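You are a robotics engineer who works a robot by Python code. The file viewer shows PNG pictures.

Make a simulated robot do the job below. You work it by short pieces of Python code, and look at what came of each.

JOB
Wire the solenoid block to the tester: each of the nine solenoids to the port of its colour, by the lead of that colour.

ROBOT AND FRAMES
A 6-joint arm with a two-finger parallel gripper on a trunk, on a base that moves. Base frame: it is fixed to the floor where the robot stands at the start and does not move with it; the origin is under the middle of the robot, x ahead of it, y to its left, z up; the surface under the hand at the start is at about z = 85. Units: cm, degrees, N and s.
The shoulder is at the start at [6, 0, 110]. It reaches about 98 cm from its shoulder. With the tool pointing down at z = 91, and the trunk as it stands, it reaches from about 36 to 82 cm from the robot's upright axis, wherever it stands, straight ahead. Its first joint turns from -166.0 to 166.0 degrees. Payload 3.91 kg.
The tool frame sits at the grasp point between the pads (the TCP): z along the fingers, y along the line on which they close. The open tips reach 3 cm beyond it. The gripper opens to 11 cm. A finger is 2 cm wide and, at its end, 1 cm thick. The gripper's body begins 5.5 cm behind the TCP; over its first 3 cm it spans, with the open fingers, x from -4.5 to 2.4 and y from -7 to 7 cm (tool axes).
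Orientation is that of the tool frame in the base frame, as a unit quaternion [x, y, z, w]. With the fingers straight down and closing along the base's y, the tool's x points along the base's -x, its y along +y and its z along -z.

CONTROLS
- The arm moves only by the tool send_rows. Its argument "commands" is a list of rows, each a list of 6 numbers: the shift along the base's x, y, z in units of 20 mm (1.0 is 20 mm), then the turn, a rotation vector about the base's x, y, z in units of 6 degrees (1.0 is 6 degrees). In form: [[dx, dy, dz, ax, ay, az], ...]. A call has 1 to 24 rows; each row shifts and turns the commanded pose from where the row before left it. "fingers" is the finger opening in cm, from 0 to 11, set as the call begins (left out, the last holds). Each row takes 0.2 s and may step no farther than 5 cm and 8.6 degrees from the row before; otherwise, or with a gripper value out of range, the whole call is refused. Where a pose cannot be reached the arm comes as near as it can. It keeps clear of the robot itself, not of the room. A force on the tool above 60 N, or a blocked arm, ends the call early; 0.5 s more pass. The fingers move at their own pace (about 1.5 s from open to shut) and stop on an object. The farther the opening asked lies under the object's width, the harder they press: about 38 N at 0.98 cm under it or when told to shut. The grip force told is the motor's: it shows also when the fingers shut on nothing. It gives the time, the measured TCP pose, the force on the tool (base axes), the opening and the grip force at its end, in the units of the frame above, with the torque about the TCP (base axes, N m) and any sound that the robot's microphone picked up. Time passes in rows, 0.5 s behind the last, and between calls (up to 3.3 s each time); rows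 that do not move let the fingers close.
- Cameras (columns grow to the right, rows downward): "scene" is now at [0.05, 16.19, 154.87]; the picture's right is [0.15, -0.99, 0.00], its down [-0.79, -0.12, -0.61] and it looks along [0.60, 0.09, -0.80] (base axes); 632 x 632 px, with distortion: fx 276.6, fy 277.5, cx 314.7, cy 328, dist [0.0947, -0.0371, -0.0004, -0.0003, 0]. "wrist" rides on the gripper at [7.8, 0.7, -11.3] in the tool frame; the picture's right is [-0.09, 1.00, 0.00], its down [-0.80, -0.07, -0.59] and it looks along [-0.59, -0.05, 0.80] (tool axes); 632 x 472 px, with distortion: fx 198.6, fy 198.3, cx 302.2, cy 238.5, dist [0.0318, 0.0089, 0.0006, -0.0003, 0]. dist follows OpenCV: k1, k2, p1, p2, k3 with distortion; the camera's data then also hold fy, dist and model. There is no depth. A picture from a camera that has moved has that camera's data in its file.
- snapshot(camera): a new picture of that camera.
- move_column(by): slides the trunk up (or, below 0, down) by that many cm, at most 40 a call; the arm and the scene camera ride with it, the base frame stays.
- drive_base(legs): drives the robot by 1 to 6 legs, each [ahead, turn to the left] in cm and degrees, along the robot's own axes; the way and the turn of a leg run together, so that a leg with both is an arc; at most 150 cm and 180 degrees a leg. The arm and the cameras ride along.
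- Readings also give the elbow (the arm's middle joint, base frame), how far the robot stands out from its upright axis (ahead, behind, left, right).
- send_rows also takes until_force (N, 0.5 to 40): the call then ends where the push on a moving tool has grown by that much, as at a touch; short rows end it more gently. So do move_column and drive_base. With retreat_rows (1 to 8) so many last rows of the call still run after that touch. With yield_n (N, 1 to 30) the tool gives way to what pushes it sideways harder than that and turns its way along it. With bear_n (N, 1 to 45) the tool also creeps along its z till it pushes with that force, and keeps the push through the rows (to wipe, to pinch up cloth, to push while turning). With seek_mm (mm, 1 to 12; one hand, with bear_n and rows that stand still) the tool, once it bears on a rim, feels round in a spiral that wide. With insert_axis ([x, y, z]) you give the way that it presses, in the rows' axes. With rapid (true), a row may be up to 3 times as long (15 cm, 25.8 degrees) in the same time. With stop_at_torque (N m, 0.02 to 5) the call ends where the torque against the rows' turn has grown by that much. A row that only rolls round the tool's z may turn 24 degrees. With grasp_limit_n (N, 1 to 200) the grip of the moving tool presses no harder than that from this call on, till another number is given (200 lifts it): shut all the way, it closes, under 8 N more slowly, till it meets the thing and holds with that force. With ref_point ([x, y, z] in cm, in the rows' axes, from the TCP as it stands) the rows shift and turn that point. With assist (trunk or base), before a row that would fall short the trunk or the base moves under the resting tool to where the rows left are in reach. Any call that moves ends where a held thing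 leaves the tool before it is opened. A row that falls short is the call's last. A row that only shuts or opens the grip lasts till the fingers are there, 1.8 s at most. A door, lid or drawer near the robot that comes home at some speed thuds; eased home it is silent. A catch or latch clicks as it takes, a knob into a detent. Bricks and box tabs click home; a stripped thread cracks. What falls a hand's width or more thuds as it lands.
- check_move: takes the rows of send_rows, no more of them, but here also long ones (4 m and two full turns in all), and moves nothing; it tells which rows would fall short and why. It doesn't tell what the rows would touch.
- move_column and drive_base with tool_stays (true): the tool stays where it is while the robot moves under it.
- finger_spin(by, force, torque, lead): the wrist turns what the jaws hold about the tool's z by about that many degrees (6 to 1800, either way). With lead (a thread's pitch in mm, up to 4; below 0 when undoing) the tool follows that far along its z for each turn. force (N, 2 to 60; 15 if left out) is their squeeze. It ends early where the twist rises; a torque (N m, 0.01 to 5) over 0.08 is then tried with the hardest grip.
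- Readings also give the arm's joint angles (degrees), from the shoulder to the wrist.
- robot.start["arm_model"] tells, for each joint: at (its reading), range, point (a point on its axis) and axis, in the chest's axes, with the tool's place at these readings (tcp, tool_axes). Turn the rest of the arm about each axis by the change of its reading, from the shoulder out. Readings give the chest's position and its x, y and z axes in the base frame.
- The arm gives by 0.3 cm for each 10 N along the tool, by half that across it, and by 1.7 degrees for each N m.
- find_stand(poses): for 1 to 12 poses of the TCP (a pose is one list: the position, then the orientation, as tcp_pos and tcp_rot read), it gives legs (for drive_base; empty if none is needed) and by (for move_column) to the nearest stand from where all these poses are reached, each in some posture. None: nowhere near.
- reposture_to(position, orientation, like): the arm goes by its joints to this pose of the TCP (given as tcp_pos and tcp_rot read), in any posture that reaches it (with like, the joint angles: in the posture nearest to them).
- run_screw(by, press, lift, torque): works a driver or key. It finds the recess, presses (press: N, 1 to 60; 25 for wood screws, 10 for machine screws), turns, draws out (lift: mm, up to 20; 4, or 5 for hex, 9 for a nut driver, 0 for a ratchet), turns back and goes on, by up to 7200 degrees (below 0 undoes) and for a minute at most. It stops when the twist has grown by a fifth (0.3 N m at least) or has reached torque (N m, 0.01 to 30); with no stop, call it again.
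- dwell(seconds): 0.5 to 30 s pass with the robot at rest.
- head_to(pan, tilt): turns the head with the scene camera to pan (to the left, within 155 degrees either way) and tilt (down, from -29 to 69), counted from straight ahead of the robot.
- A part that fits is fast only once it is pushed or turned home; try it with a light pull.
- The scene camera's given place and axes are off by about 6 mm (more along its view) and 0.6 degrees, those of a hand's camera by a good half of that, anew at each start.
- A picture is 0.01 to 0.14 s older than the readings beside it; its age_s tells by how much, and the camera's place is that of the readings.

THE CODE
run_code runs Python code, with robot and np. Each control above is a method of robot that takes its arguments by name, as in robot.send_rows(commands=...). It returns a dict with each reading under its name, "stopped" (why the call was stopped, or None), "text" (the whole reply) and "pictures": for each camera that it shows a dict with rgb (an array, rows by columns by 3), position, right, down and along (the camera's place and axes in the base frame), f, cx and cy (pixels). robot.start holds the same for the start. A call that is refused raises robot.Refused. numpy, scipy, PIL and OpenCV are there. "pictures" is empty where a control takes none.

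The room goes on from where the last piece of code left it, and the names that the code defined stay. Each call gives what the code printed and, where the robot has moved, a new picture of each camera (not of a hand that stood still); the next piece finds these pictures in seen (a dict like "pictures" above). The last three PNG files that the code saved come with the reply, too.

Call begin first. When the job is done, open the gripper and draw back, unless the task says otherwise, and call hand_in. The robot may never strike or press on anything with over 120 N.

Request:
begin()

```text
The code runs in /workdir/runs/start0.
time: 0.0
tcp_pos: [37.02, 21.89, 122.01]
tcp_rot: [-0.001, 1.0, 0.0, 0.0]
wrist_force: [-0.1, 0.4, -0.1]
moment: [0.01, -0.01, 0.02]
width: 11.01
grasp_force: 0.1
joint angles: [-35.3, -3.3, 0.0, 111.0, 0.0, 72.3, 35.3]
elbow: [7.35, 0.97, 150.38]
trunk travel left (down, up): [-52.5, 8.5]
robot x, y, heading: [0.14, -0.32, -0.4]
stands out: [42.3, 26.0, 28.9, 26.3]
chest position: [-0.0, -0.01, 109.89]
chest axes: [[1.0, 0.0, 0.0], [0.0, 1.0, 0.0], [0.0, 0.0, 1.0]]
head pan, tilt: [8.7, 52.8]
at 0 s; pictures: scene, wrist
```

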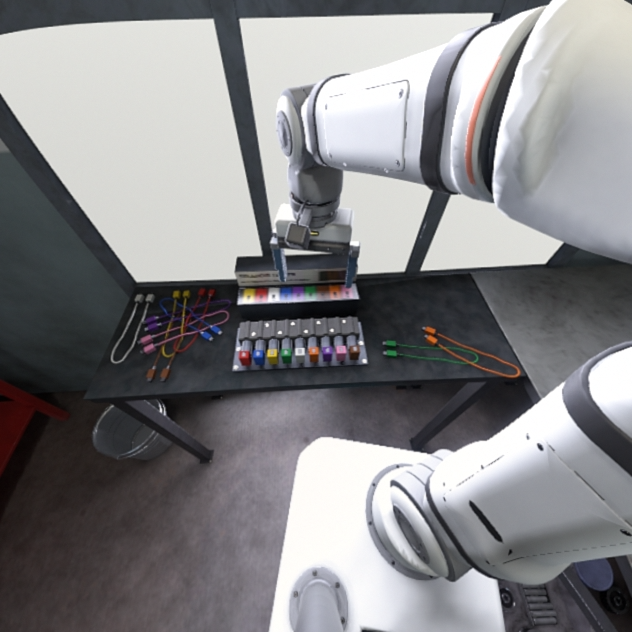

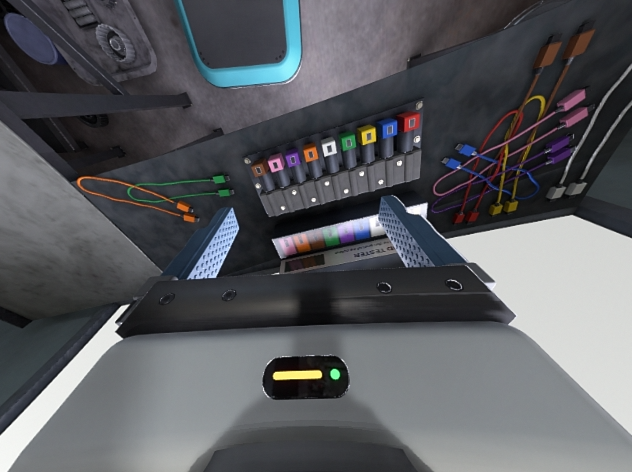

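```python
import cv2, json
from PIL import Image
print({k:v for k,v in robot.start.items() if k not in('pictures',)})
for k,p in robot.start['pictures'].items():
    print(k,{a:b for a,b in p.items() if a!='rgb'})
def crop(img,x0,y0,x1,y1,s,name):
    c=img[y0:y1,x0:x1]
    c=cv2.resize(c,None,fx=s,fy=s,interpolation=cv2.INTER_CUBIC)
    Image.fromarray(c).save(name)
P=robot.start['pictures']
crop(P['scene']['rgb'],80,240,380,410,4,'a.png')
crop(P['wrist']['rgb'],230,10,632,290,3,'b.png')
```

```text
{'stopped': None, 'text': 'time: 0.0\ntcp_pos: [37.02, 21.89, 122.01]\ntcp_rot: [-0.001, 1.0, 0.0, 0.0]\nwrist_force: [-0.1, 0.4, -0.1]\nmoment: [0.01, -0.01, 0.02]\nwidth: 11.01\ngrasp_force: 0.1\njoint angles: [-35.3, -3.3, 0.0, 111.0, 0.0, 72.3, 35.3]\nelbow: [7.35, 0.97, 150.38]\ntrunk travel left (down, up): [-52.5, 8.5]\nrobot x, y, heading: [0.14, -0.32, -0.4]\nstands out: [42.3, 26.0, 28.9, 26.3]\nchest position: [-0.0, -0.01, 109.89]\nchest axes: [[1.0, 0.0, 0.0], [0.0, 1.0, 0.0], [0.0, 0.0, 1.0]]\nhead pan, tilt: [8.7, 52.8]', 'time': 0.0, 'tcp_pos': [37.02, 21.89, 122.01], 'tcp_rot': [-0.001, 1.0, 0.0, 0.0], 'wrist_force': [-0.1, 0.4, -0.1], 'moment': [0.01, -0.01, 0.02], 'width': 11.01, 'grasp_force': 0.1, 'joint angles': [-35.3, -3.3, 0.0, 111.0, 0.0, 72.3, 35.3], 'elbow': [7.35, 0.97, 150.38], 'trunk travel left (down, up)': [-52.5, 8.5], 'robot x, y, heading': [0.14, -0.32, -0.4], 'stands out': [42.3, 26.0, 28.9, 26.3], 'chest position': [-0.0, -0.01, 109.89], 'chest axes': [[1.0, 0.0, 0.0], [0.0, 1.0, 0.0], [0.0, 0.0, 1.0]], 'head pan, tilt': [8.7, 52.8], 'arm_model': {'at': [-35.32, -3.25, 0.0, 110.98, 0.0, 72.28, 35.31], 'range': [[-164.0, 164.0], [-84.0, 118.0], [0.0, 0.0], [2.0, 147.0], [-164.0, 164.0], [-115.0, 115.0], [-172.0, 172.0]], 'point': [[6.0,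 0.0, -15.98], [6.0, 0.0, 0.02], [5.44, -0.4, 12.0], [7.22, 0.86, 40.17], [17.36, 8.05, 40.16], [36.92, 21.9, 32.5], [36.92, 21.9, 25.5]], 'axis': [[0.0, 0.0, -1.0], [-0.5781, 0.816, 0.0], [0.0, 0.0, 0.0], [-0.5781, 0.816, 0.0], [0.7772, 0.5507, -0.3044], [-0.5781, 0.816, -0.0001], [0.0, -0.0001, -1.0]], 'slides': [False, False, False, False, False, False, False], 'tcp': [36.92, 21.9, 12.0], 'tool_axes': [[-1.0, -0.0001, 0.0], [-0.0001, 1.0, -0.0001], [0.0, -0.0001, -1.0]]}}
scene {'position': array([5.0000e-02, 1.6190e+01, 1.5487e+02]), 'right': array([ 0.1516, -0.9884,  0.    ]), 'down': array([-0.7869, -0.1207, -0.6052]), 'along': array([ 0.5982,  0.0917, -0.7961]), 'f': 276.6, 'cx': 314.7, 'cy': 328.0, 'fy': 277.5, 'dist': array([ 0.0947, -0.0371, -0.0004, -0.0003,  0.    ]), 'model': 'radial', 'age_s': 0.018}
wrist {'position': array([ 29.23,  22.53, 133.42]), 'right': array([8.610e-02, 9.963e-01, 2.000e-04]), 'down': array([ 0.8002, -0.0694,  0.5958]), 'along': array([ 0.5935, -0.0511, -0.8031]), 'f': 198.6, 'cx': 302.2, 'cy': 238.5, 'fy': 198.3, 'dist': array([ 0.0318,  0.0089,  0.0006, -0.0003,  0.    ]), 'model': 'radial', 'age_s': 0.039}
at 0 s; pictures: a.png, b.png
```

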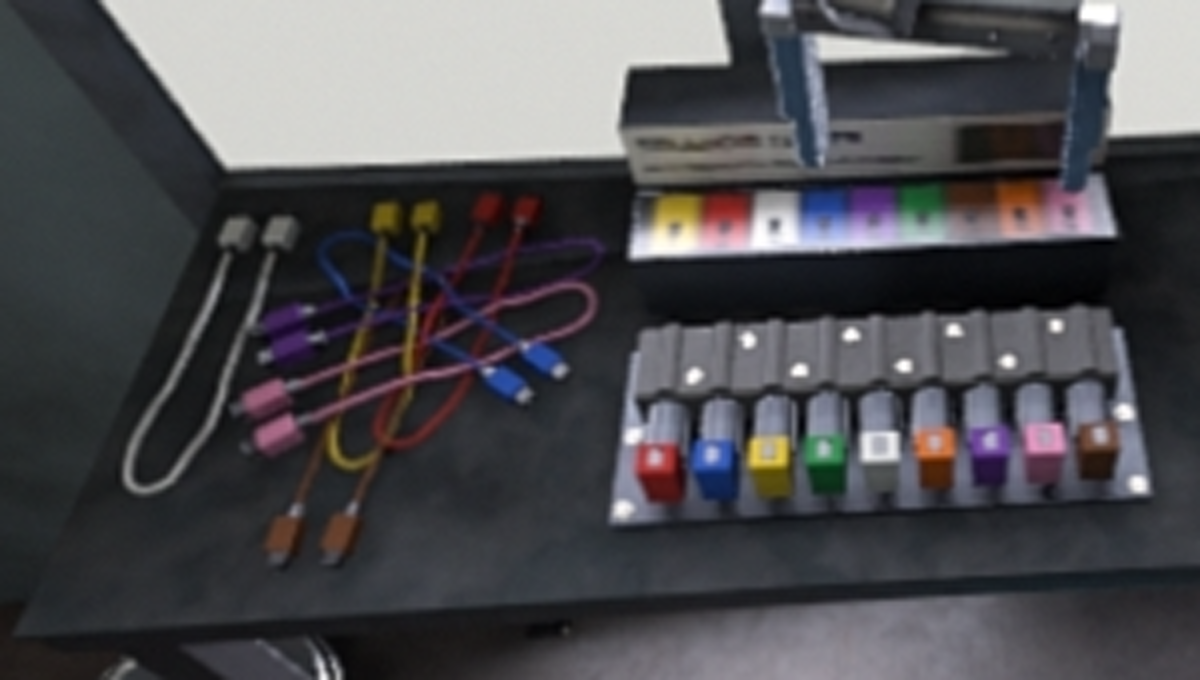

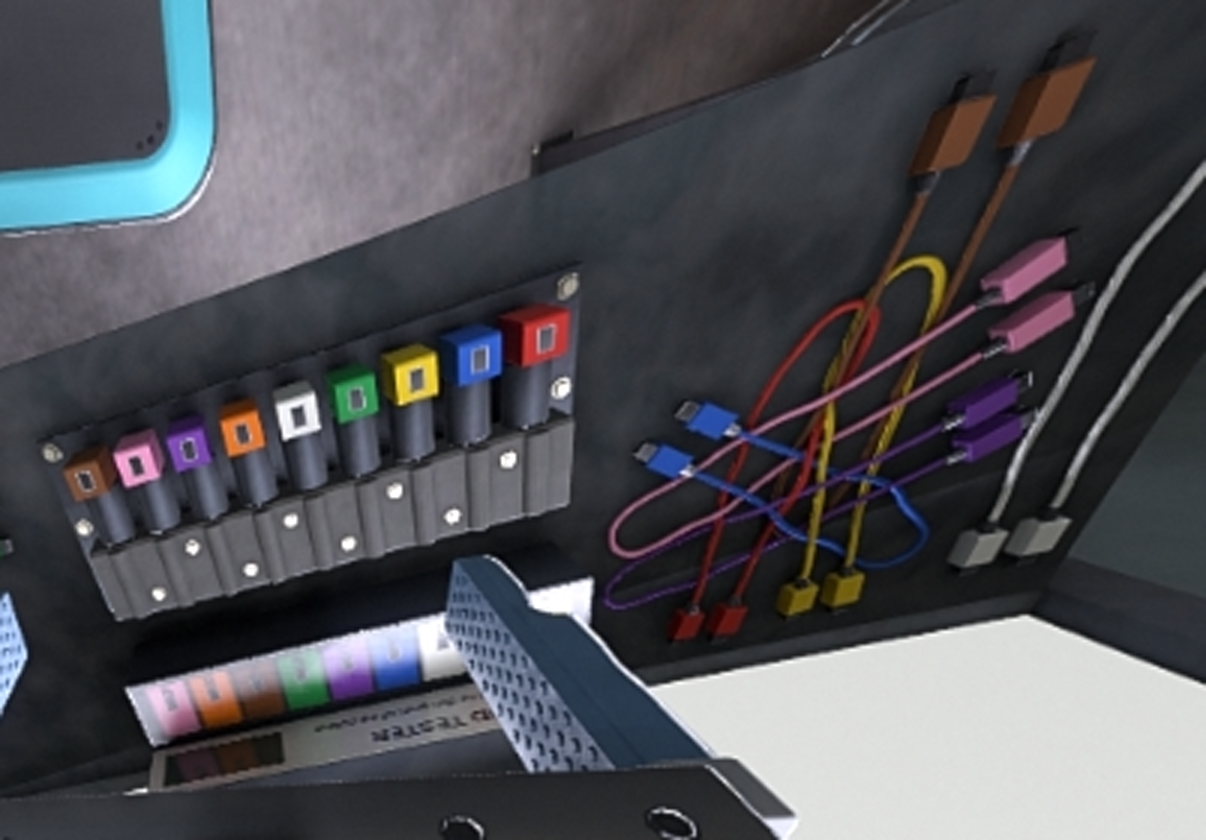

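```python
from scipy.spatial.transform import Rotation as R
def K_of(p): return np.array([[p['f'],0,p['cx']],[0,p.get('fy',p['f']),p['cy']],[0,0,1.]])
def Rc_of(p): return np.array([p['right'],p['down'],p['along']],float)
def ray(p,u,v):
    n=cv2.undistortPointsIter(np.array([[[u,v]]],float),K_of(p),np.array(p['dist'],float),None,None,(cv2.TERM_CRITERIA_COUNT|cv2.TERM_CRITERIA_EPS,50,1e-9))[0,0]
    d=Rc_of(p).T@np.array([n[0],n[1],1]); return np.array(p['position'],float),d/np.linalg.norm(d)
def onz(p,u,v,z):
    o,d=ray(p,u,v); return o+d*(z-o[2])/d[2]
def proj(p,X):
    X=np.atleast_2d(np.array(X,float)); c=(X-np.array(p['position']))@Rc_of(p).T
    x=c[:,0]/c[:,2]; y=c[:,1]/c[:,2]; k1,k2,p1,p2,k3=p['dist']; r2=x*x+y*y
    f=1+k1*r2+k2*r2**2+k3*r2**3
    xd=x*f+2*p1*x*y+p2*(r2+2*x*x); yd=y*f+p1*(r2+2*y*y)+2*p2*x*y
    uv=np.stack([p['f']*xd+p['cx'],p.get('fy',p['f'])*yd+p['cy']],1)
    uv[(c[:,2]<=0.1)]=-1e4
    return uv
def tri(obs):
    A=np.zeros((3,3));b=np.zeros(3)
    rs=[ray(*o) for o in obs]
    for o,d in rs:
        M=np.eye(3)-np.outer(d,d);A+=M;b+=M@o
    X=np.linalg.solve(A,b)
    return X,[float(np.linalg.norm(np.cross(X-o,d))) for o,d in rs]
np.set_printoptions(precision=2,suppress=True,linewidth=150)
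S=P['scene'];W=P['wrist']
def sa(x,y): return (S,80+(x+.5)/4-.5,240+(y+.5)/4-.5)
def wb(x,y): return (W,230+(x+.5)/3-.5,10+(y+.5)/3-.5)
for n,a,b in [('red sock',(657,457),(546,337)),('brown sock',(1100,433),(87,481)),('white',(880,443),(298,416)),('bolt L',(623,511),(568,285)),('bolt R',(1138,484),(52,452)),('pink port',(1068,214),(171,704)),('brownplug',(285,535),(1050,98)),('blue plug',(545,358),(667,459)),('red plug',(528,208),(686,623)),('white plug',(236,230),(1037,535))]:
    print(n,*tri([sa(*a),wb(*b)]))
for u,v in [(85,398),(136,284),(470,273),(527,377)]: print(onz(S,u,v,85))
def ortho(p,x0,x1,y0,y1,z,s,name=None,grid=5):
    # top view: up = +x, left = +y ; s px/cm
    xs=x1-(np.arange(int((x1-x0)*s))+.5)/s; ys=y1-(np.arange(int((y1-y0)*s))+.5)/s
    XX,YY=np.meshgrid(xs,ys,indexing='ij')
    uv=proj(p,np.stack([XX.ravel(),YY.ravel(),np.full(XX.size,z)],1)).reshape(XX.shape+(2,)).astype(np.float32)
    im=cv2.remap(p['rgb'],uv[...,0],uv[...,1],cv2.INTER_CUBIC)
    if grid:
        for x in np.arange(np.ceil(x0/grid)*grid,x1,grid):
            r=int((x1-x)*s); cv2.line(im,(0,r),(12,r),(0,255,255),1); cv2.putText(im,'%g'%x,(14,r+4),0,0.45,(0,255,255),1)
            for y in np.arange(np.ceil(y0/grid)*grid,y1,grid):
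                cv2.drawMarker(im,(int((y1-y)*s),r),(0,255,255),cv2.MARKER_CROSS,5,1)
        for y in np.arange(np.ceil(y0/grid)*grid,y1,grid):
            c=int((y1-y)*s); cv2.line(im,(c,0),(c,12),(0,255,255),1); cv2.putText(im,'%g'%y,(c-8,26),0,0.45,(0,255,255),1)
    if name: Image.fromarray(im).save(name)
    return im
ortho(S,20,90,-45,90,85,10,'a.png');
```

```text
red sock [35.47 40.64 93.12] [0.37439215863199826, 0.37439215863202724]
brown sock [41.59 12.2  92.6 ] [0.4607064802818626, 0.4607064802818613]
white [38.38 26.44 93.31] [0.35286729816531676, 0.3528672981653111]
bolt L [33.54 43.26 88.73] [0.3613234334826241, 0.3613234334826146]
bolt R [40.62  9.09 88.4 ] [0.49222763304606687, 0.4922276330460656]
pink port [59.9  15.79 94.25] [0.26437745127884243, 0.26437745127884715]
brownplug [28.89 64.15 88.73] [0.3794197127023631, 0.379419712702356]
blue plug [44.29 52.29 89.9 ] [0.25792701247551997, 0.2579270124754846]
red plug [57.76 58.35 90.55] [0.004157940920873883, 0.004157940920895007]
white plug [53.41 80.84 88.83] [0.08800705476590387, 0.08800705476588505]
[21.44 78.93 85.  ]
[62.04 88.51 85.  ]
[ 85.69 -27.54  85.  ]
[ 44.85 -34.91  85.  ]
at 0 s; pictures: a.png
```

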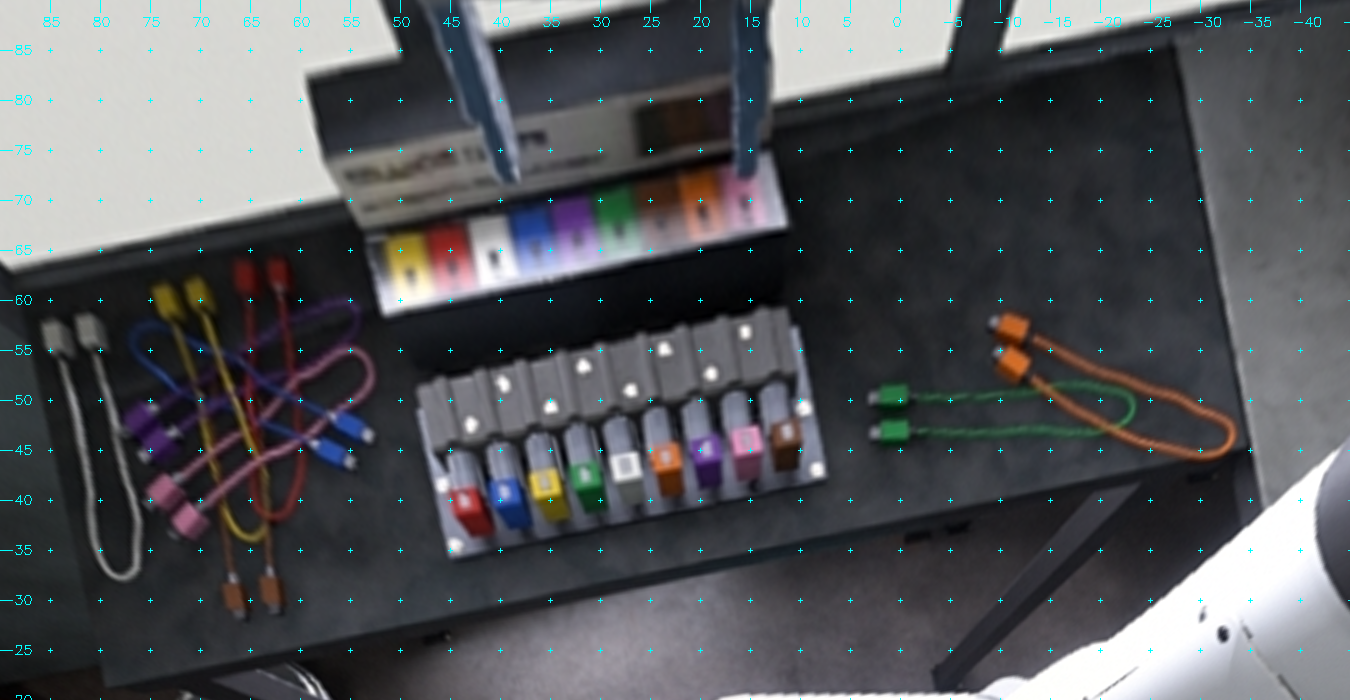

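```python
import pickle, os
ST={'r':robot.start}
LOG=[]
def upd(r):
    ST['r']=r; return r
def cur():
    r=ST['r']; return np.array(r['tcp_pos'],float),R.from_quat(r['tcp_rot'])
def brief(r=None):
    r=r or ST['r']
    print('t',r['time'],'pos',r['tcp_pos'],'rot',r['tcp_rot'],'F',r['wrist_force'],'M',r['moment'],'w',r['width'],'g',r['grasp_force'],'q',r['joint angles'],'stop',r['stopped'], {k:v for k,v in r.items() if 'sound' in k or 'heard' in k})
def rows_between(p0,R0,p1,R1,step=2.5,rstep=6.0,nmin=1):
    d=np.array(p1,float)-p0; rv=np.degrees((R1*R0.inv()).as_rotvec())
    n=max(nmin,int(np.ceil(np.linalg.norm(d)/step)),int(np.ceil(np.linalg.norm(rv)/rstep)))
    return [list(d/n/2)+list(rv/n/6)]*n
def send(rows,**kw):
    r=None
    for i in range(0,len(rows),24):
        r=upd(robot.send_rows(commands=[[float(v) for v in x] for x in rows[i:i+24]],**kw))
        if r['stopped']: print('STOPPED:',r['stopped']); break
    return r
def goto(p,Rt=None,step=2.5,rstep=6.0,nmin=1,**kw):
    p0,R0=cur()
    if Rt is None: Rt=R0
    return send(rows_between(p0,R0,p,Rt,step,rstep,nmin),**kw)
def Rz(d): return R.from_euler('z',d,degrees=True)
RDOWN=R.from_quat([0,1,0,0])
def tool(yaw,tilt=0):
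    # yaw: direction (deg) in which the camera looks; tilt>0: fingers lean toward that direction (camera side down)
    return Rz(yaw)*R.from_euler('y',-tilt,degrees=True)*RDOWN
SH=[]
def shot(cam='wrist'):
    r=robot.snapshot(camera=cam); p=dict(r['pictures'][cam])
    p['tcp'],p['R']=cur(); p['cam']=cam; p['w']=ST['r']['width']; SH.append(p); p['i']=len(SH)-1
    return p
def save(p,name,s=2,box=None):
    im=p['rgb']
    if box is None: box=(0,0,im.shape[1],im.shape[0])
    crop(im,*box,s,name)
print(tool(12,20).as_matrix())
r=goto([44,26,108],tool(12,0)); print(r['text'])
p=shot(); save(p,'a.png'); print(robot.snapshot(camera='wrist').keys())
```

```text
[[-0.92 -0.21  0.33]
 [-0.2   0.98  0.07]
 [-0.34 -0.   -0.94]]
time: 1.9
tcp_pos: [43.97, 26.04, 108.12]
tcp_rot: [-0.104, 0.995, 0.0, 0.002]
wrist_force: [-0.4, -0.4, -0.4]
moment: [-0.01, 0.0, -0.01]
width: 11.01
grasp_force: 0.1
joint angles: [-34.5, 15.1, 0.0, 111.7, -0.2, 53.2, 22.6]
elbow: [17.78, 7.8, 147.76]
joints allow a turn about the tool's z of: [150.0, -190.0]
trunk travel left (down, up): [-52.5, 8.5]
robot x, y, heading: [0.14, -0.32, -0.4]
stands out: [49.7, 26.0, 33.1, 26.3]
chest position: [-0.03, -0.03, 109.9]
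chest axes: [[1.0, 0.0, 0.0003], [0.0, 1.0, 0.0002], [-0.0003, -0.0002, 1.0]]
head pan, tilt: [8.7, 52.8]
dict_keys(['stopped', 'text', 'taken', 'pictures'])
at 2 s; pictures: scene, wrist, a.png
```

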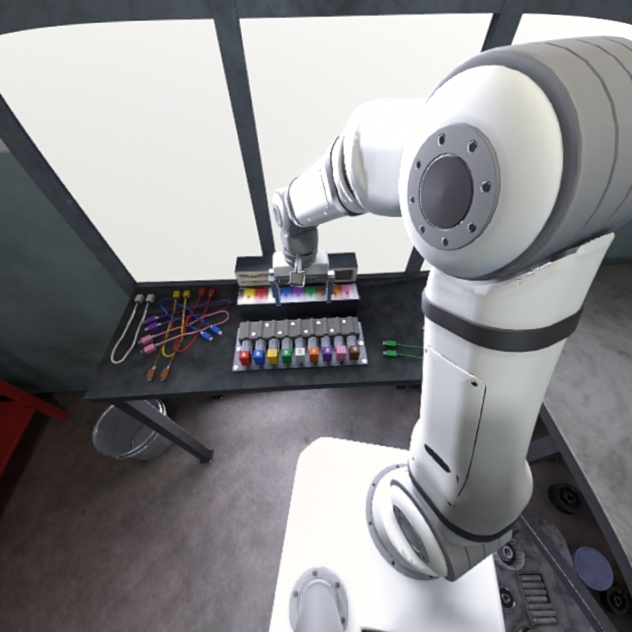

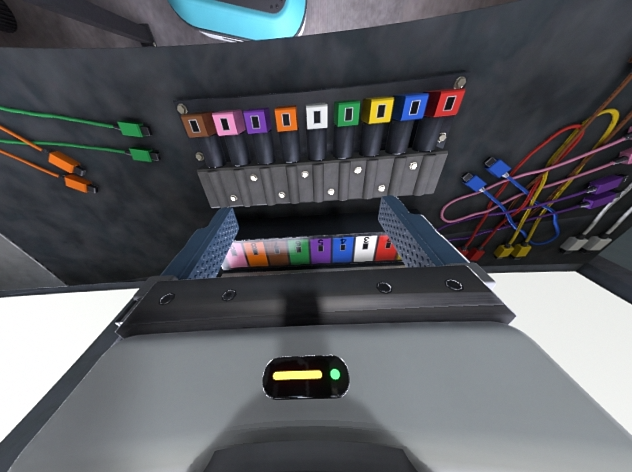

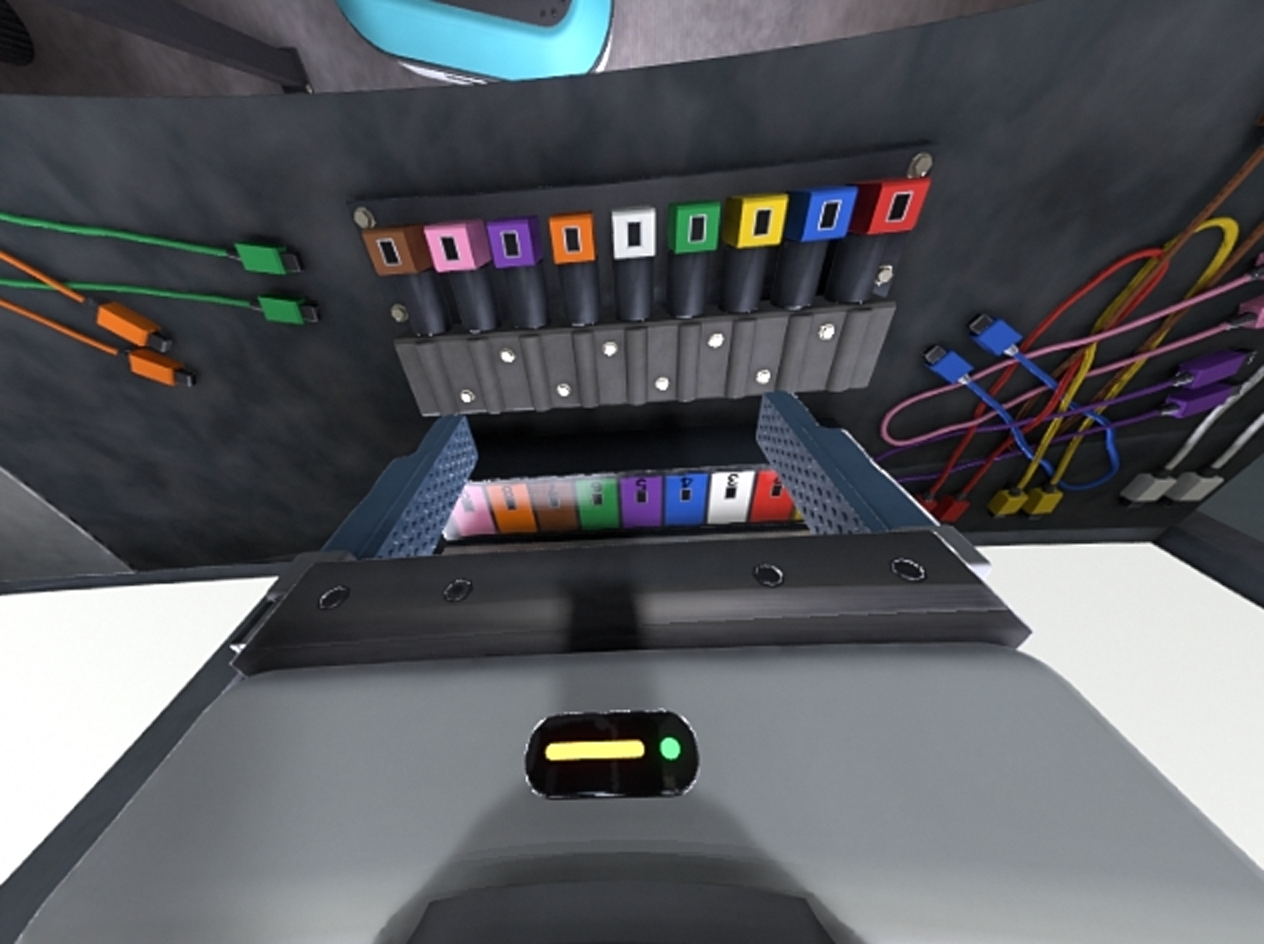

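```python
goto([45,27,110],tool(12,30)); p1=shot()
goto([45,19,108],tool(12,10)); p2=shot()
goto([42,35,108],tool(12,10)); p3=shot()
brief()
im=np.rot90(p1['rgb'],2).copy(); crop(im,130,170,530,420,3,'a.png')
a0=SH[0]
for n,(u,v),(u2,v2) in [('red',(449,103),(230+546/3,10+337/3)),('brown',(194,126),(230+87/3,10+481/3))]:
    print(n,tri([(a0,u,v),(W,u2,v2)]))
save(p2,'b.png');save(p3,'c.png')
```

```text
t 6.5 pos [42.17, 35.22, 108.06] rot [-0.104, 0.991, 0.007, 0.088] F [-0.3, -1.0, 0.0] M [-0.01, -0.03, 0.01] w 11.01 g 0.0 q [-46.6, 17.1, 0.0, 109.3, -8.3, 45.6, 40.0] stop None {}
red (array([35.78, 41.72, 91.52]), [0.13948026454821516, 0.13948026454822915])
brown (array([41.34, 12.73, 92.51]), [0.1317673396058927, 0.13176733960588027])
at 7 s; pictures: scene, wrist, a.png, b.png, c.png
```

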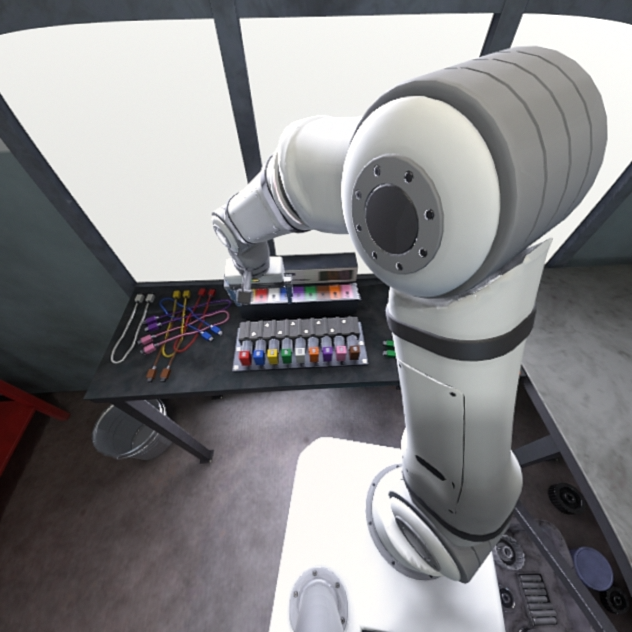

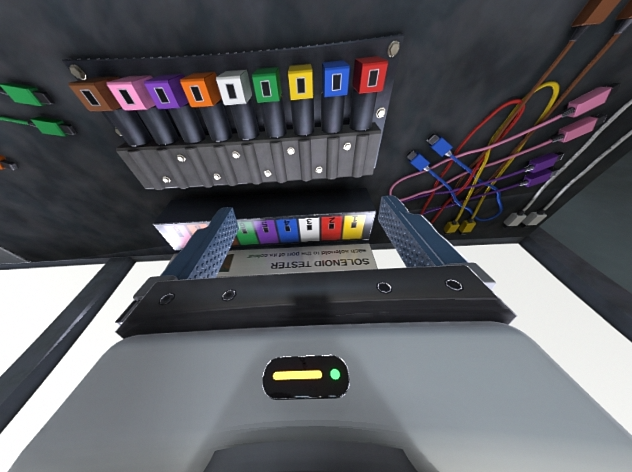

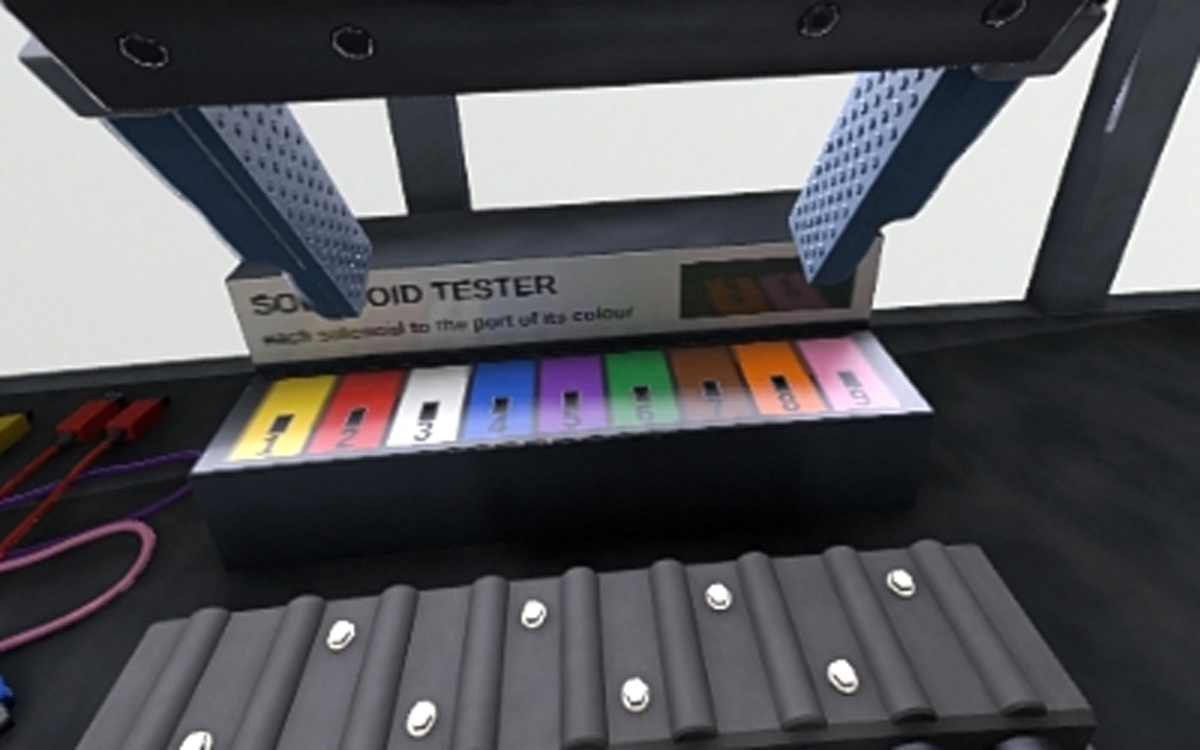

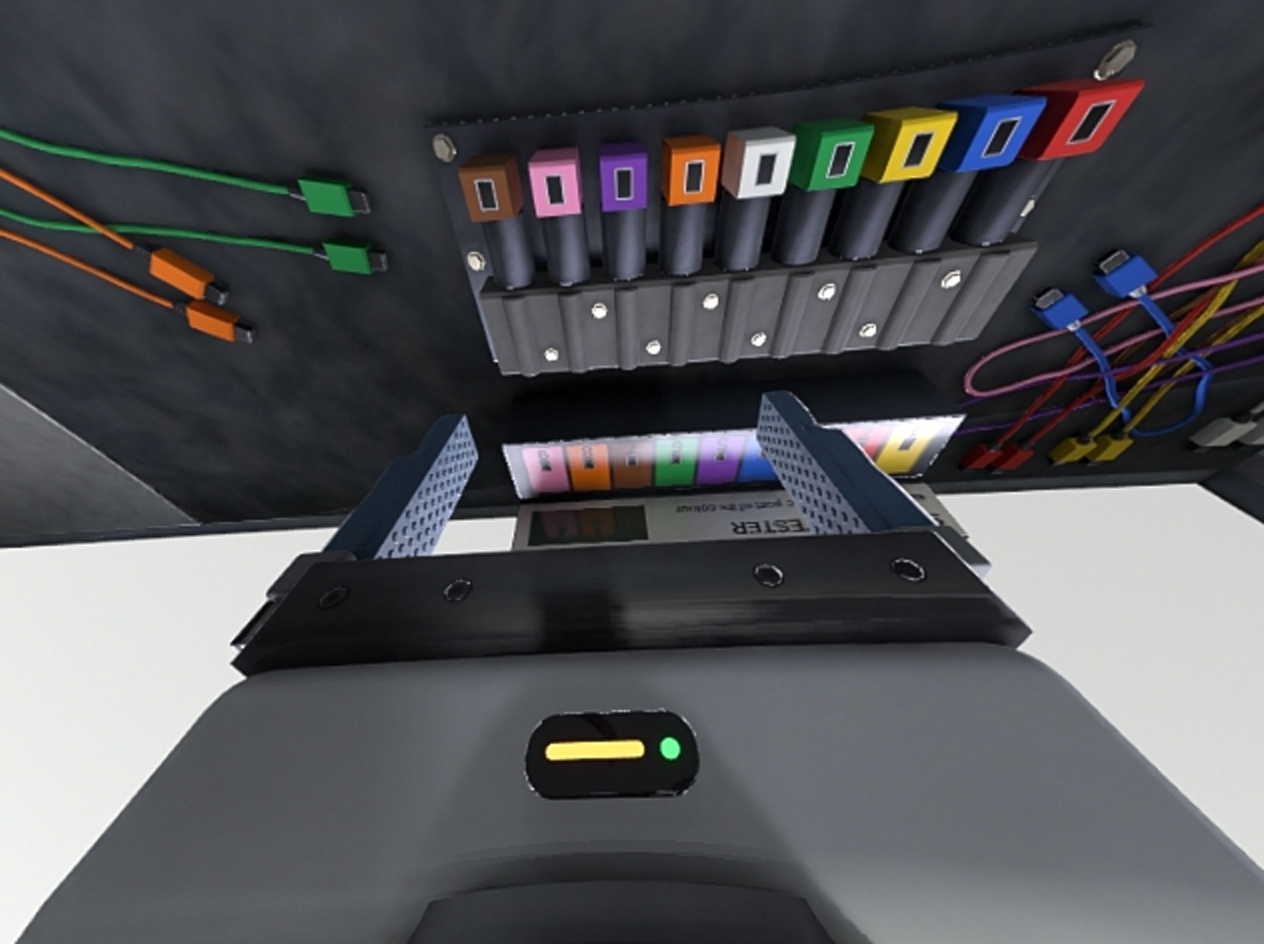

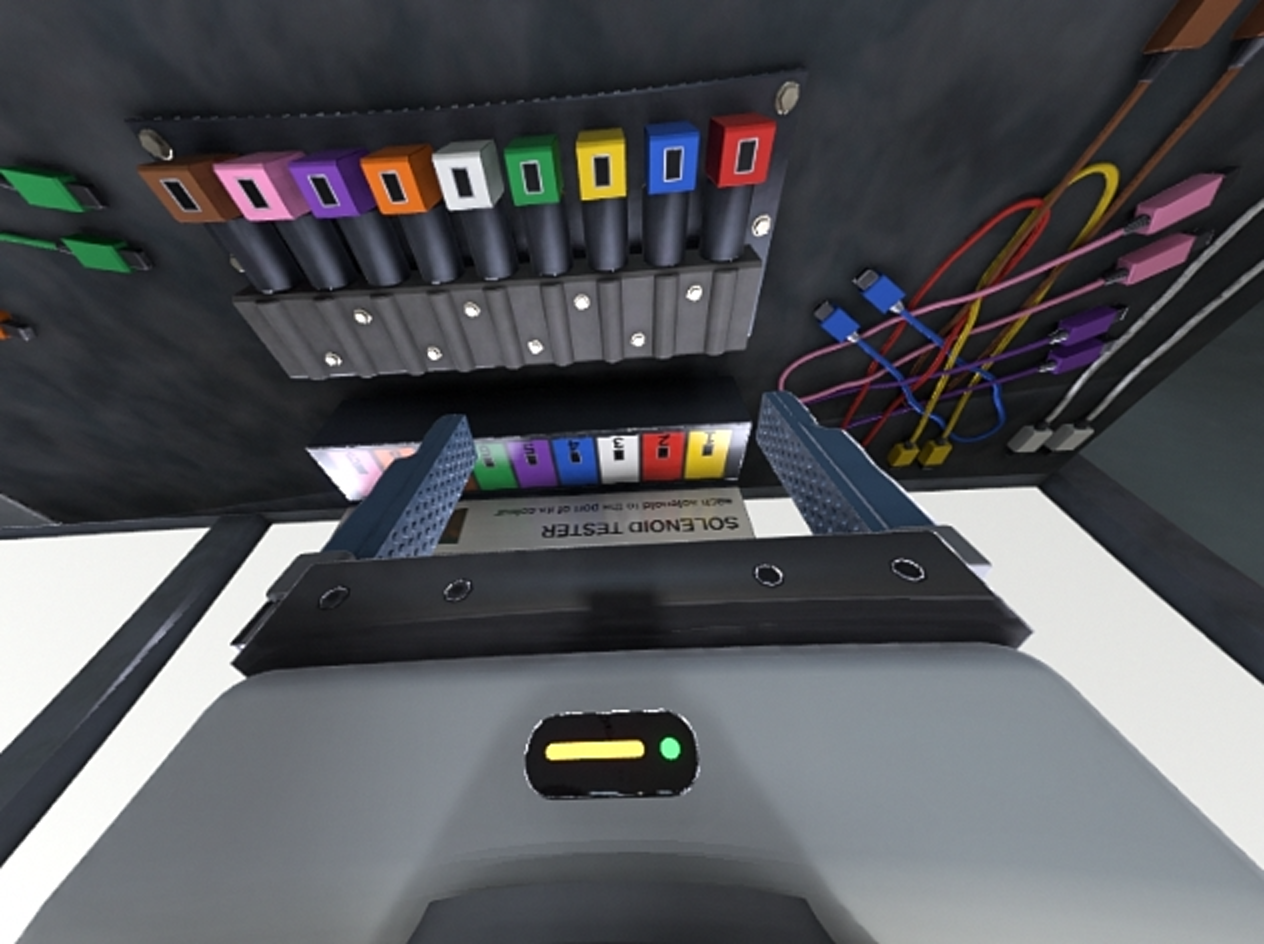

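```python
def o1(x,y): return (p1,631-(130+(x+.5)/3-.5),471-(170+(y+.5)/3-.5))
def o2(p,x,y): return (p,(x+.5)/2-.5,(y+.5)/2-.5)
TH=np.radians(11.5)
def ab(X): X=np.array(X); return np.array([X[0]*np.cos(TH)+X[1]*np.sin(TH),-X[0]*np.sin(TH)+X[1]*np.cos(TH),X[2]])
for n,o in [('red',[o2(p2,1095,120),o2(p3,748,155),o2(a0,899,206)]),('brown',[o2(p2,486,194),o2(p3,177,194),o2(a0,388,252)]),
 ('port1',[o1(283,424),o2(p2,908,442),o2(p3,707,450)]),('port5',[o1(572,397),o2(p2,720,455),o2(p3,532,458)]),
 ('shelfFL',[o1(192,470),o2(p2,965,417),o2(p3,750,423)]),('shelfFR',[o1(932,411),o2(p2,504,444),o2(p3,308,448)]),
 ('panelBL',[o1(254,364),o2(p2,929,485),o2(p3,738,488)]),('panelTL',[o1(228,279),sa(622,125)]),('panelTR',[o1(881,235),sa(1108,108)]),
 ('boltFL',[o2(p2,1117,57),o2(p3,787,96)]),('bolt',[o1(342,635),o2(p2,868,330),o2(p3,638,340)]),('green',[o2(p2,326,197),o2(p3,40,190),o2(a0,262,259)])]:
    X,e=tri(o); print(n,X,ab(X),np.round(e,2))
goto([45,20,108],tool(12,0))
goto([50,-2,106],tool(12,0))
goto([57,-0.5,93],tool(12,10)); g1=shot(); brief()
save(g1,'a.png',3,(130,0,480,240))
```

```text
red [35.52 41.99 91.05] [43.18 34.06 91.05] [0.09 0.09 0.17]
brown [41.38 12.13 91.02] [42.97  3.63 91.02] [0.03 0.08 0.1 ]
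port1 [54.16 45.49 92.98] [62.14 33.78 92.98] [0.12 0.08 0.12]
port5 [57.27 30.75 92.75] [62.25 18.71 92.75] [0.03 0.06 0.08]
shelfFL [51.3  48.21 92.78] [59.89 37.02 92.78] [0.05 0.09 0.06]
shelfFR [58.25 12.39 92.57] [59.55  0.53 92.57] [0.1  0.05 0.06]
panelBL [57.66 49.35 93.9 ] [66.35 36.86 93.9 ] [0.25 0.2  0.05]
panelTL [57.85 48.73 99.8 ] [66.4  36.22 99.8 ] [0.55 0.55]
panelTR [67.48 13.29 98.03] [68.78 -0.43 98.03] [0.49 0.49]
boltFL [33.35 44.42 86.9 ] [41.54 36.88 86.9 ] [0.02 0.02]
bolt [46.34 38.27 90.56] [53.04 28.26 90.56] [0.08 0.06 0.03]
green [43.93  1.43 86.8 ] [43.33 -7.35 86.8 ] [0.05 0.05 0.1 ]
t 12.5 pos [56.98, -0.44, 92.99] rot [-0.103, 0.991, 0.006, 0.088] F [-0.8, -0.1, 0.4] M [0.02, -0.01, -0.02] w 11.01 g 0.0 q [1.3, 31.5, 0.0, 115.4, 4.6, 23.2, -17.1] stop None {}
at 12 s; pictures: scene, wrist, a.png
```

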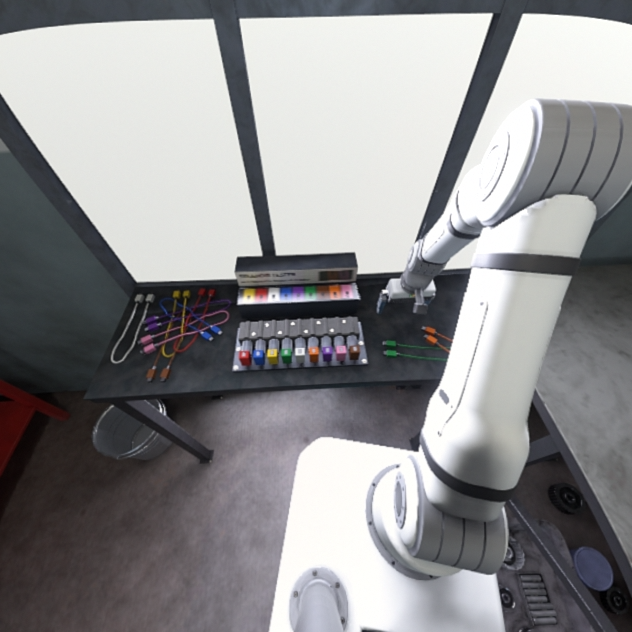

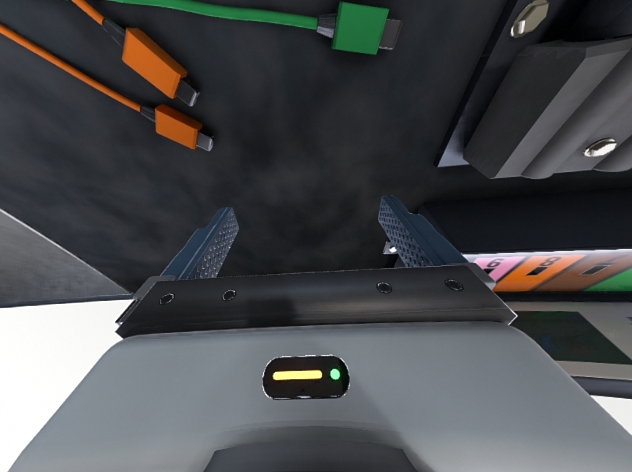

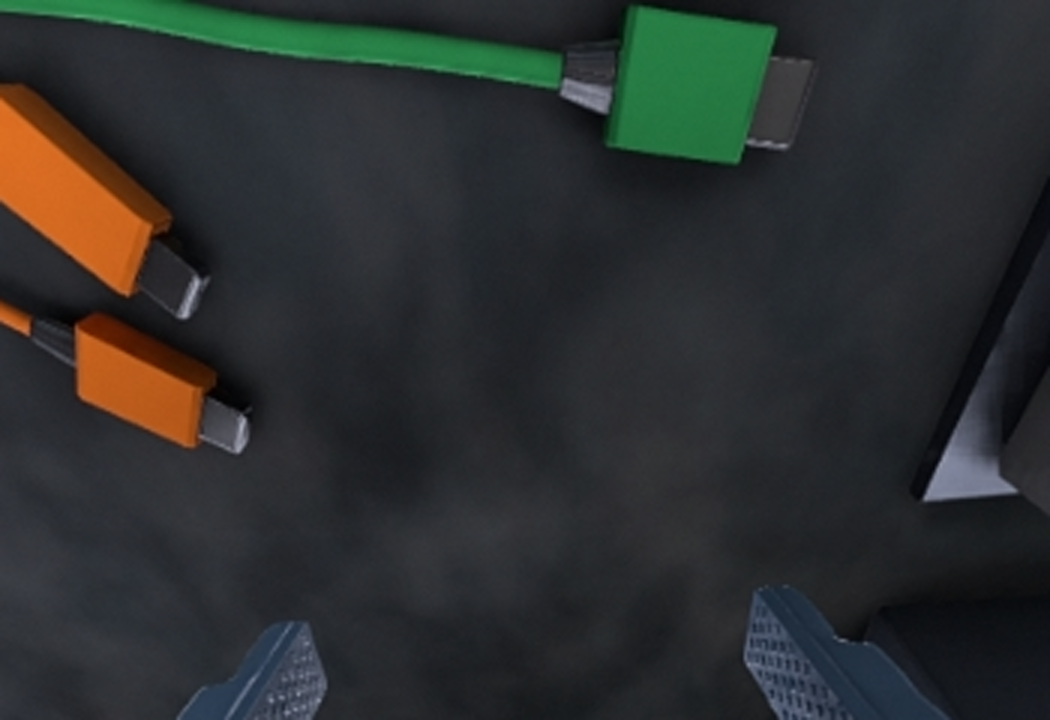

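```python
def XY(a,b,z): return np.array([a*np.cos(TH)-b*np.sin(TH),a*np.sin(TH)+b*np.cos(TH),z])
T0=np.degrees(TH)
goto(XY(50,-10,92),tool(T0,0)); g2=shot()
goto(XY(46,-10,92),tool(T0,0)); g3=shot()
goto(XY(46,-12,101),tool(T0-60,0))
goto(XY(46,-14,93),tool(T0-110,15)); g4=shot()
goto(XY(46,-12,101),tool(T0-60,0))
goto(XY(48,7,101),tool(T0,0))
goto(XY(48,7,96.5),tool(T0,0)); s1=shot()
goto(XY(48,19,96.5),tool(T0,0)); s2=shot()
goto(XY(48,31,96.5),tool(T0,0)); s3=shot()
brief()
save(g2,'a.png',4,(220,0,480,180)); save(g4,'b.png',3,(130,0,500,260)); save(s2,'c.png',4,(170,70,470,190))
```

```text
t 27.5 pos [40.8, 39.76, 96.55] rot [-0.098, 0.995, 0.004, -0.004] F [0.0, 0.9, -0.2] M [0.03, 0.01, -0.01] w 11.01 g 0.1 q [-48.5, 33.0, 0.0, 104.1, 0.9, 43.0, 36.7] stop None {}
at 28 s; pictures: scene, wrist, a.png, b.png, c.png
```

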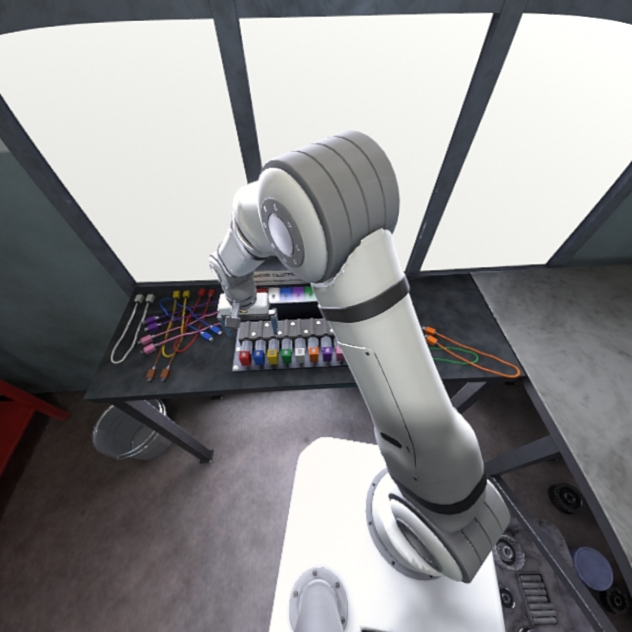

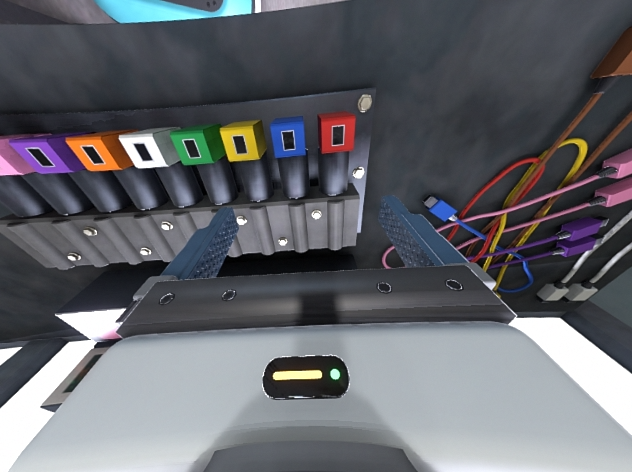

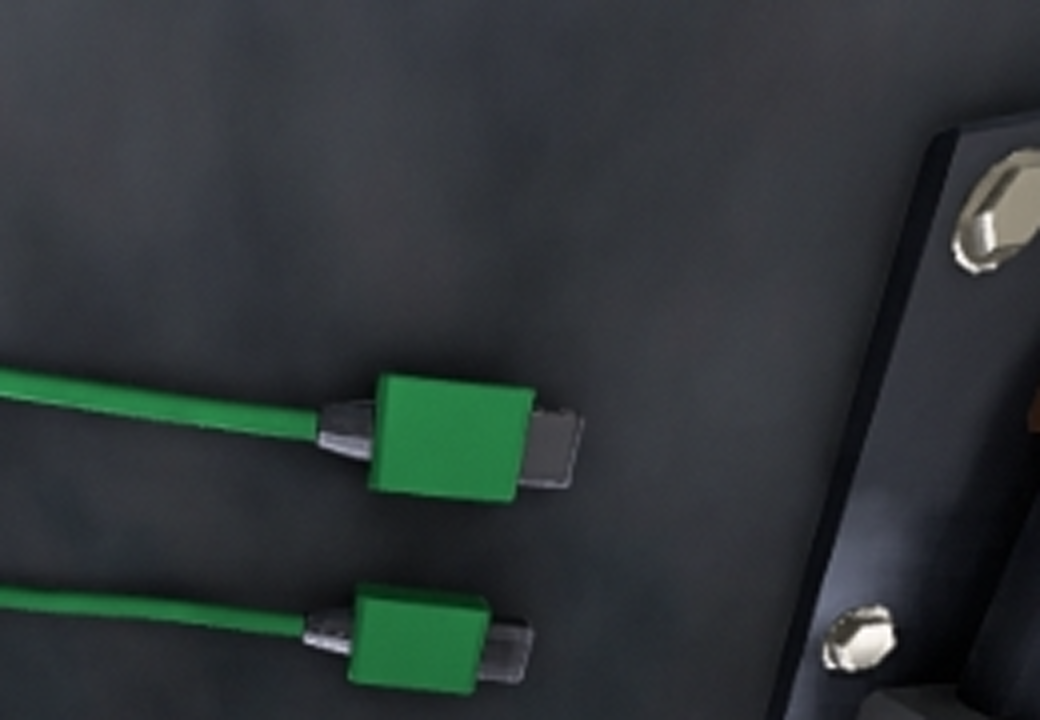

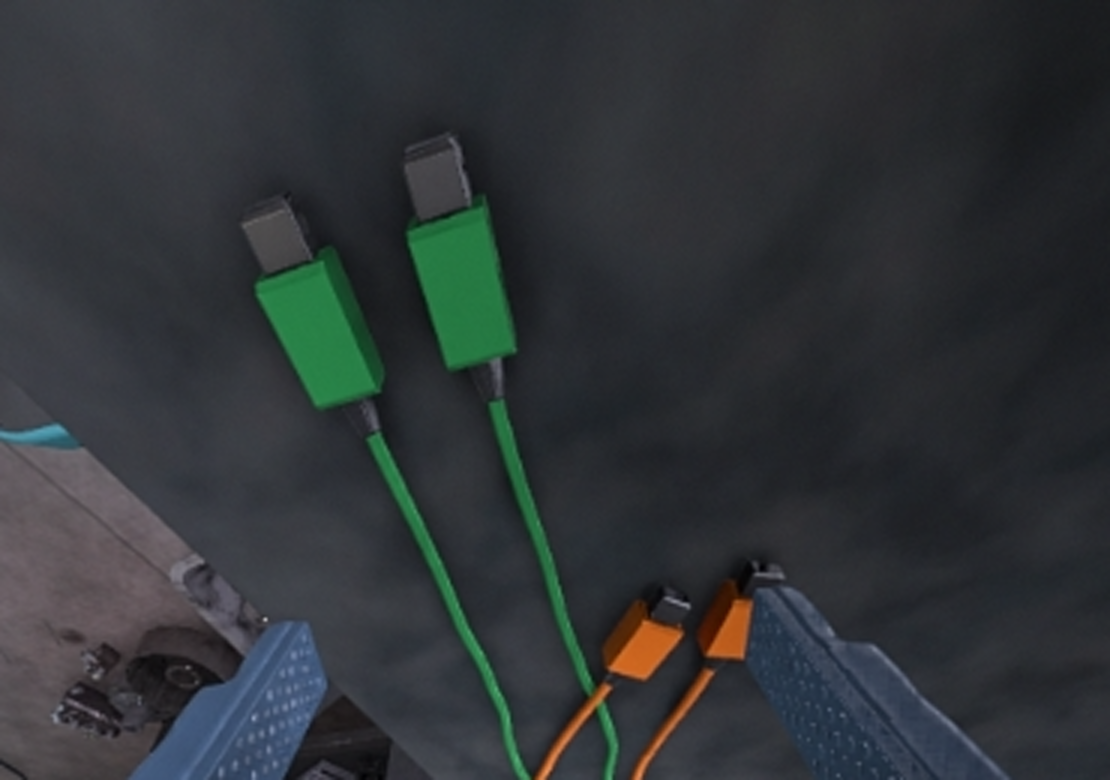

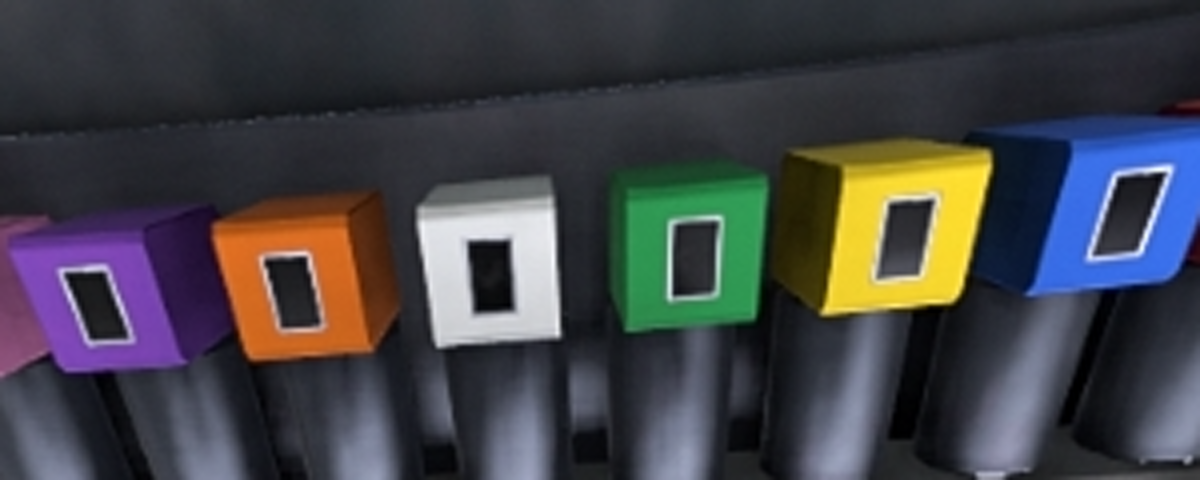

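```python
goto(XY(48,31,101),tool(T0,0))
goto(XY(62,31,99),tool(T0,0)); t1=shot()
goto(XY(62,19,99),tool(T0,0)); t2=shot()
goto(XY(62,7,99),tool(T0,0)); t3=shot()
goto(XY(62,7,107),tool(T0,0))
goto(XY(67,10,107),tool(T0+40,-10)); t4=shot()
goto(XY(67,27,107),tool(T0-40,-10)); t5=shot()
goto(XY(55,40,106),tool(T0,0))
goto(XY(55,52,98),tool(T0+20,0)); l1=shot();brief()
save(t2,'a.png',3,(130,80,480,290)); save(t4,'b.png',3,(130,50,480,290)); 
ortho(l1,22,64,45,88,86,24,'c.png');
```

```text
t 44.2 pos [43.49, 61.96, 97.99] rot [-0.269, 0.963, 0.001, -0.003] F [-0.5, -0.4, 0.3] M [0.0, -0.02, 0.0] w 11.01 g 0.2 q [-58.8, 59.0, 0.0, 50.4, 0.4, 70.7, 27.5] stop None {}
at 44 s; pictures: scene, wrist, a.png, b.png, c.png
```

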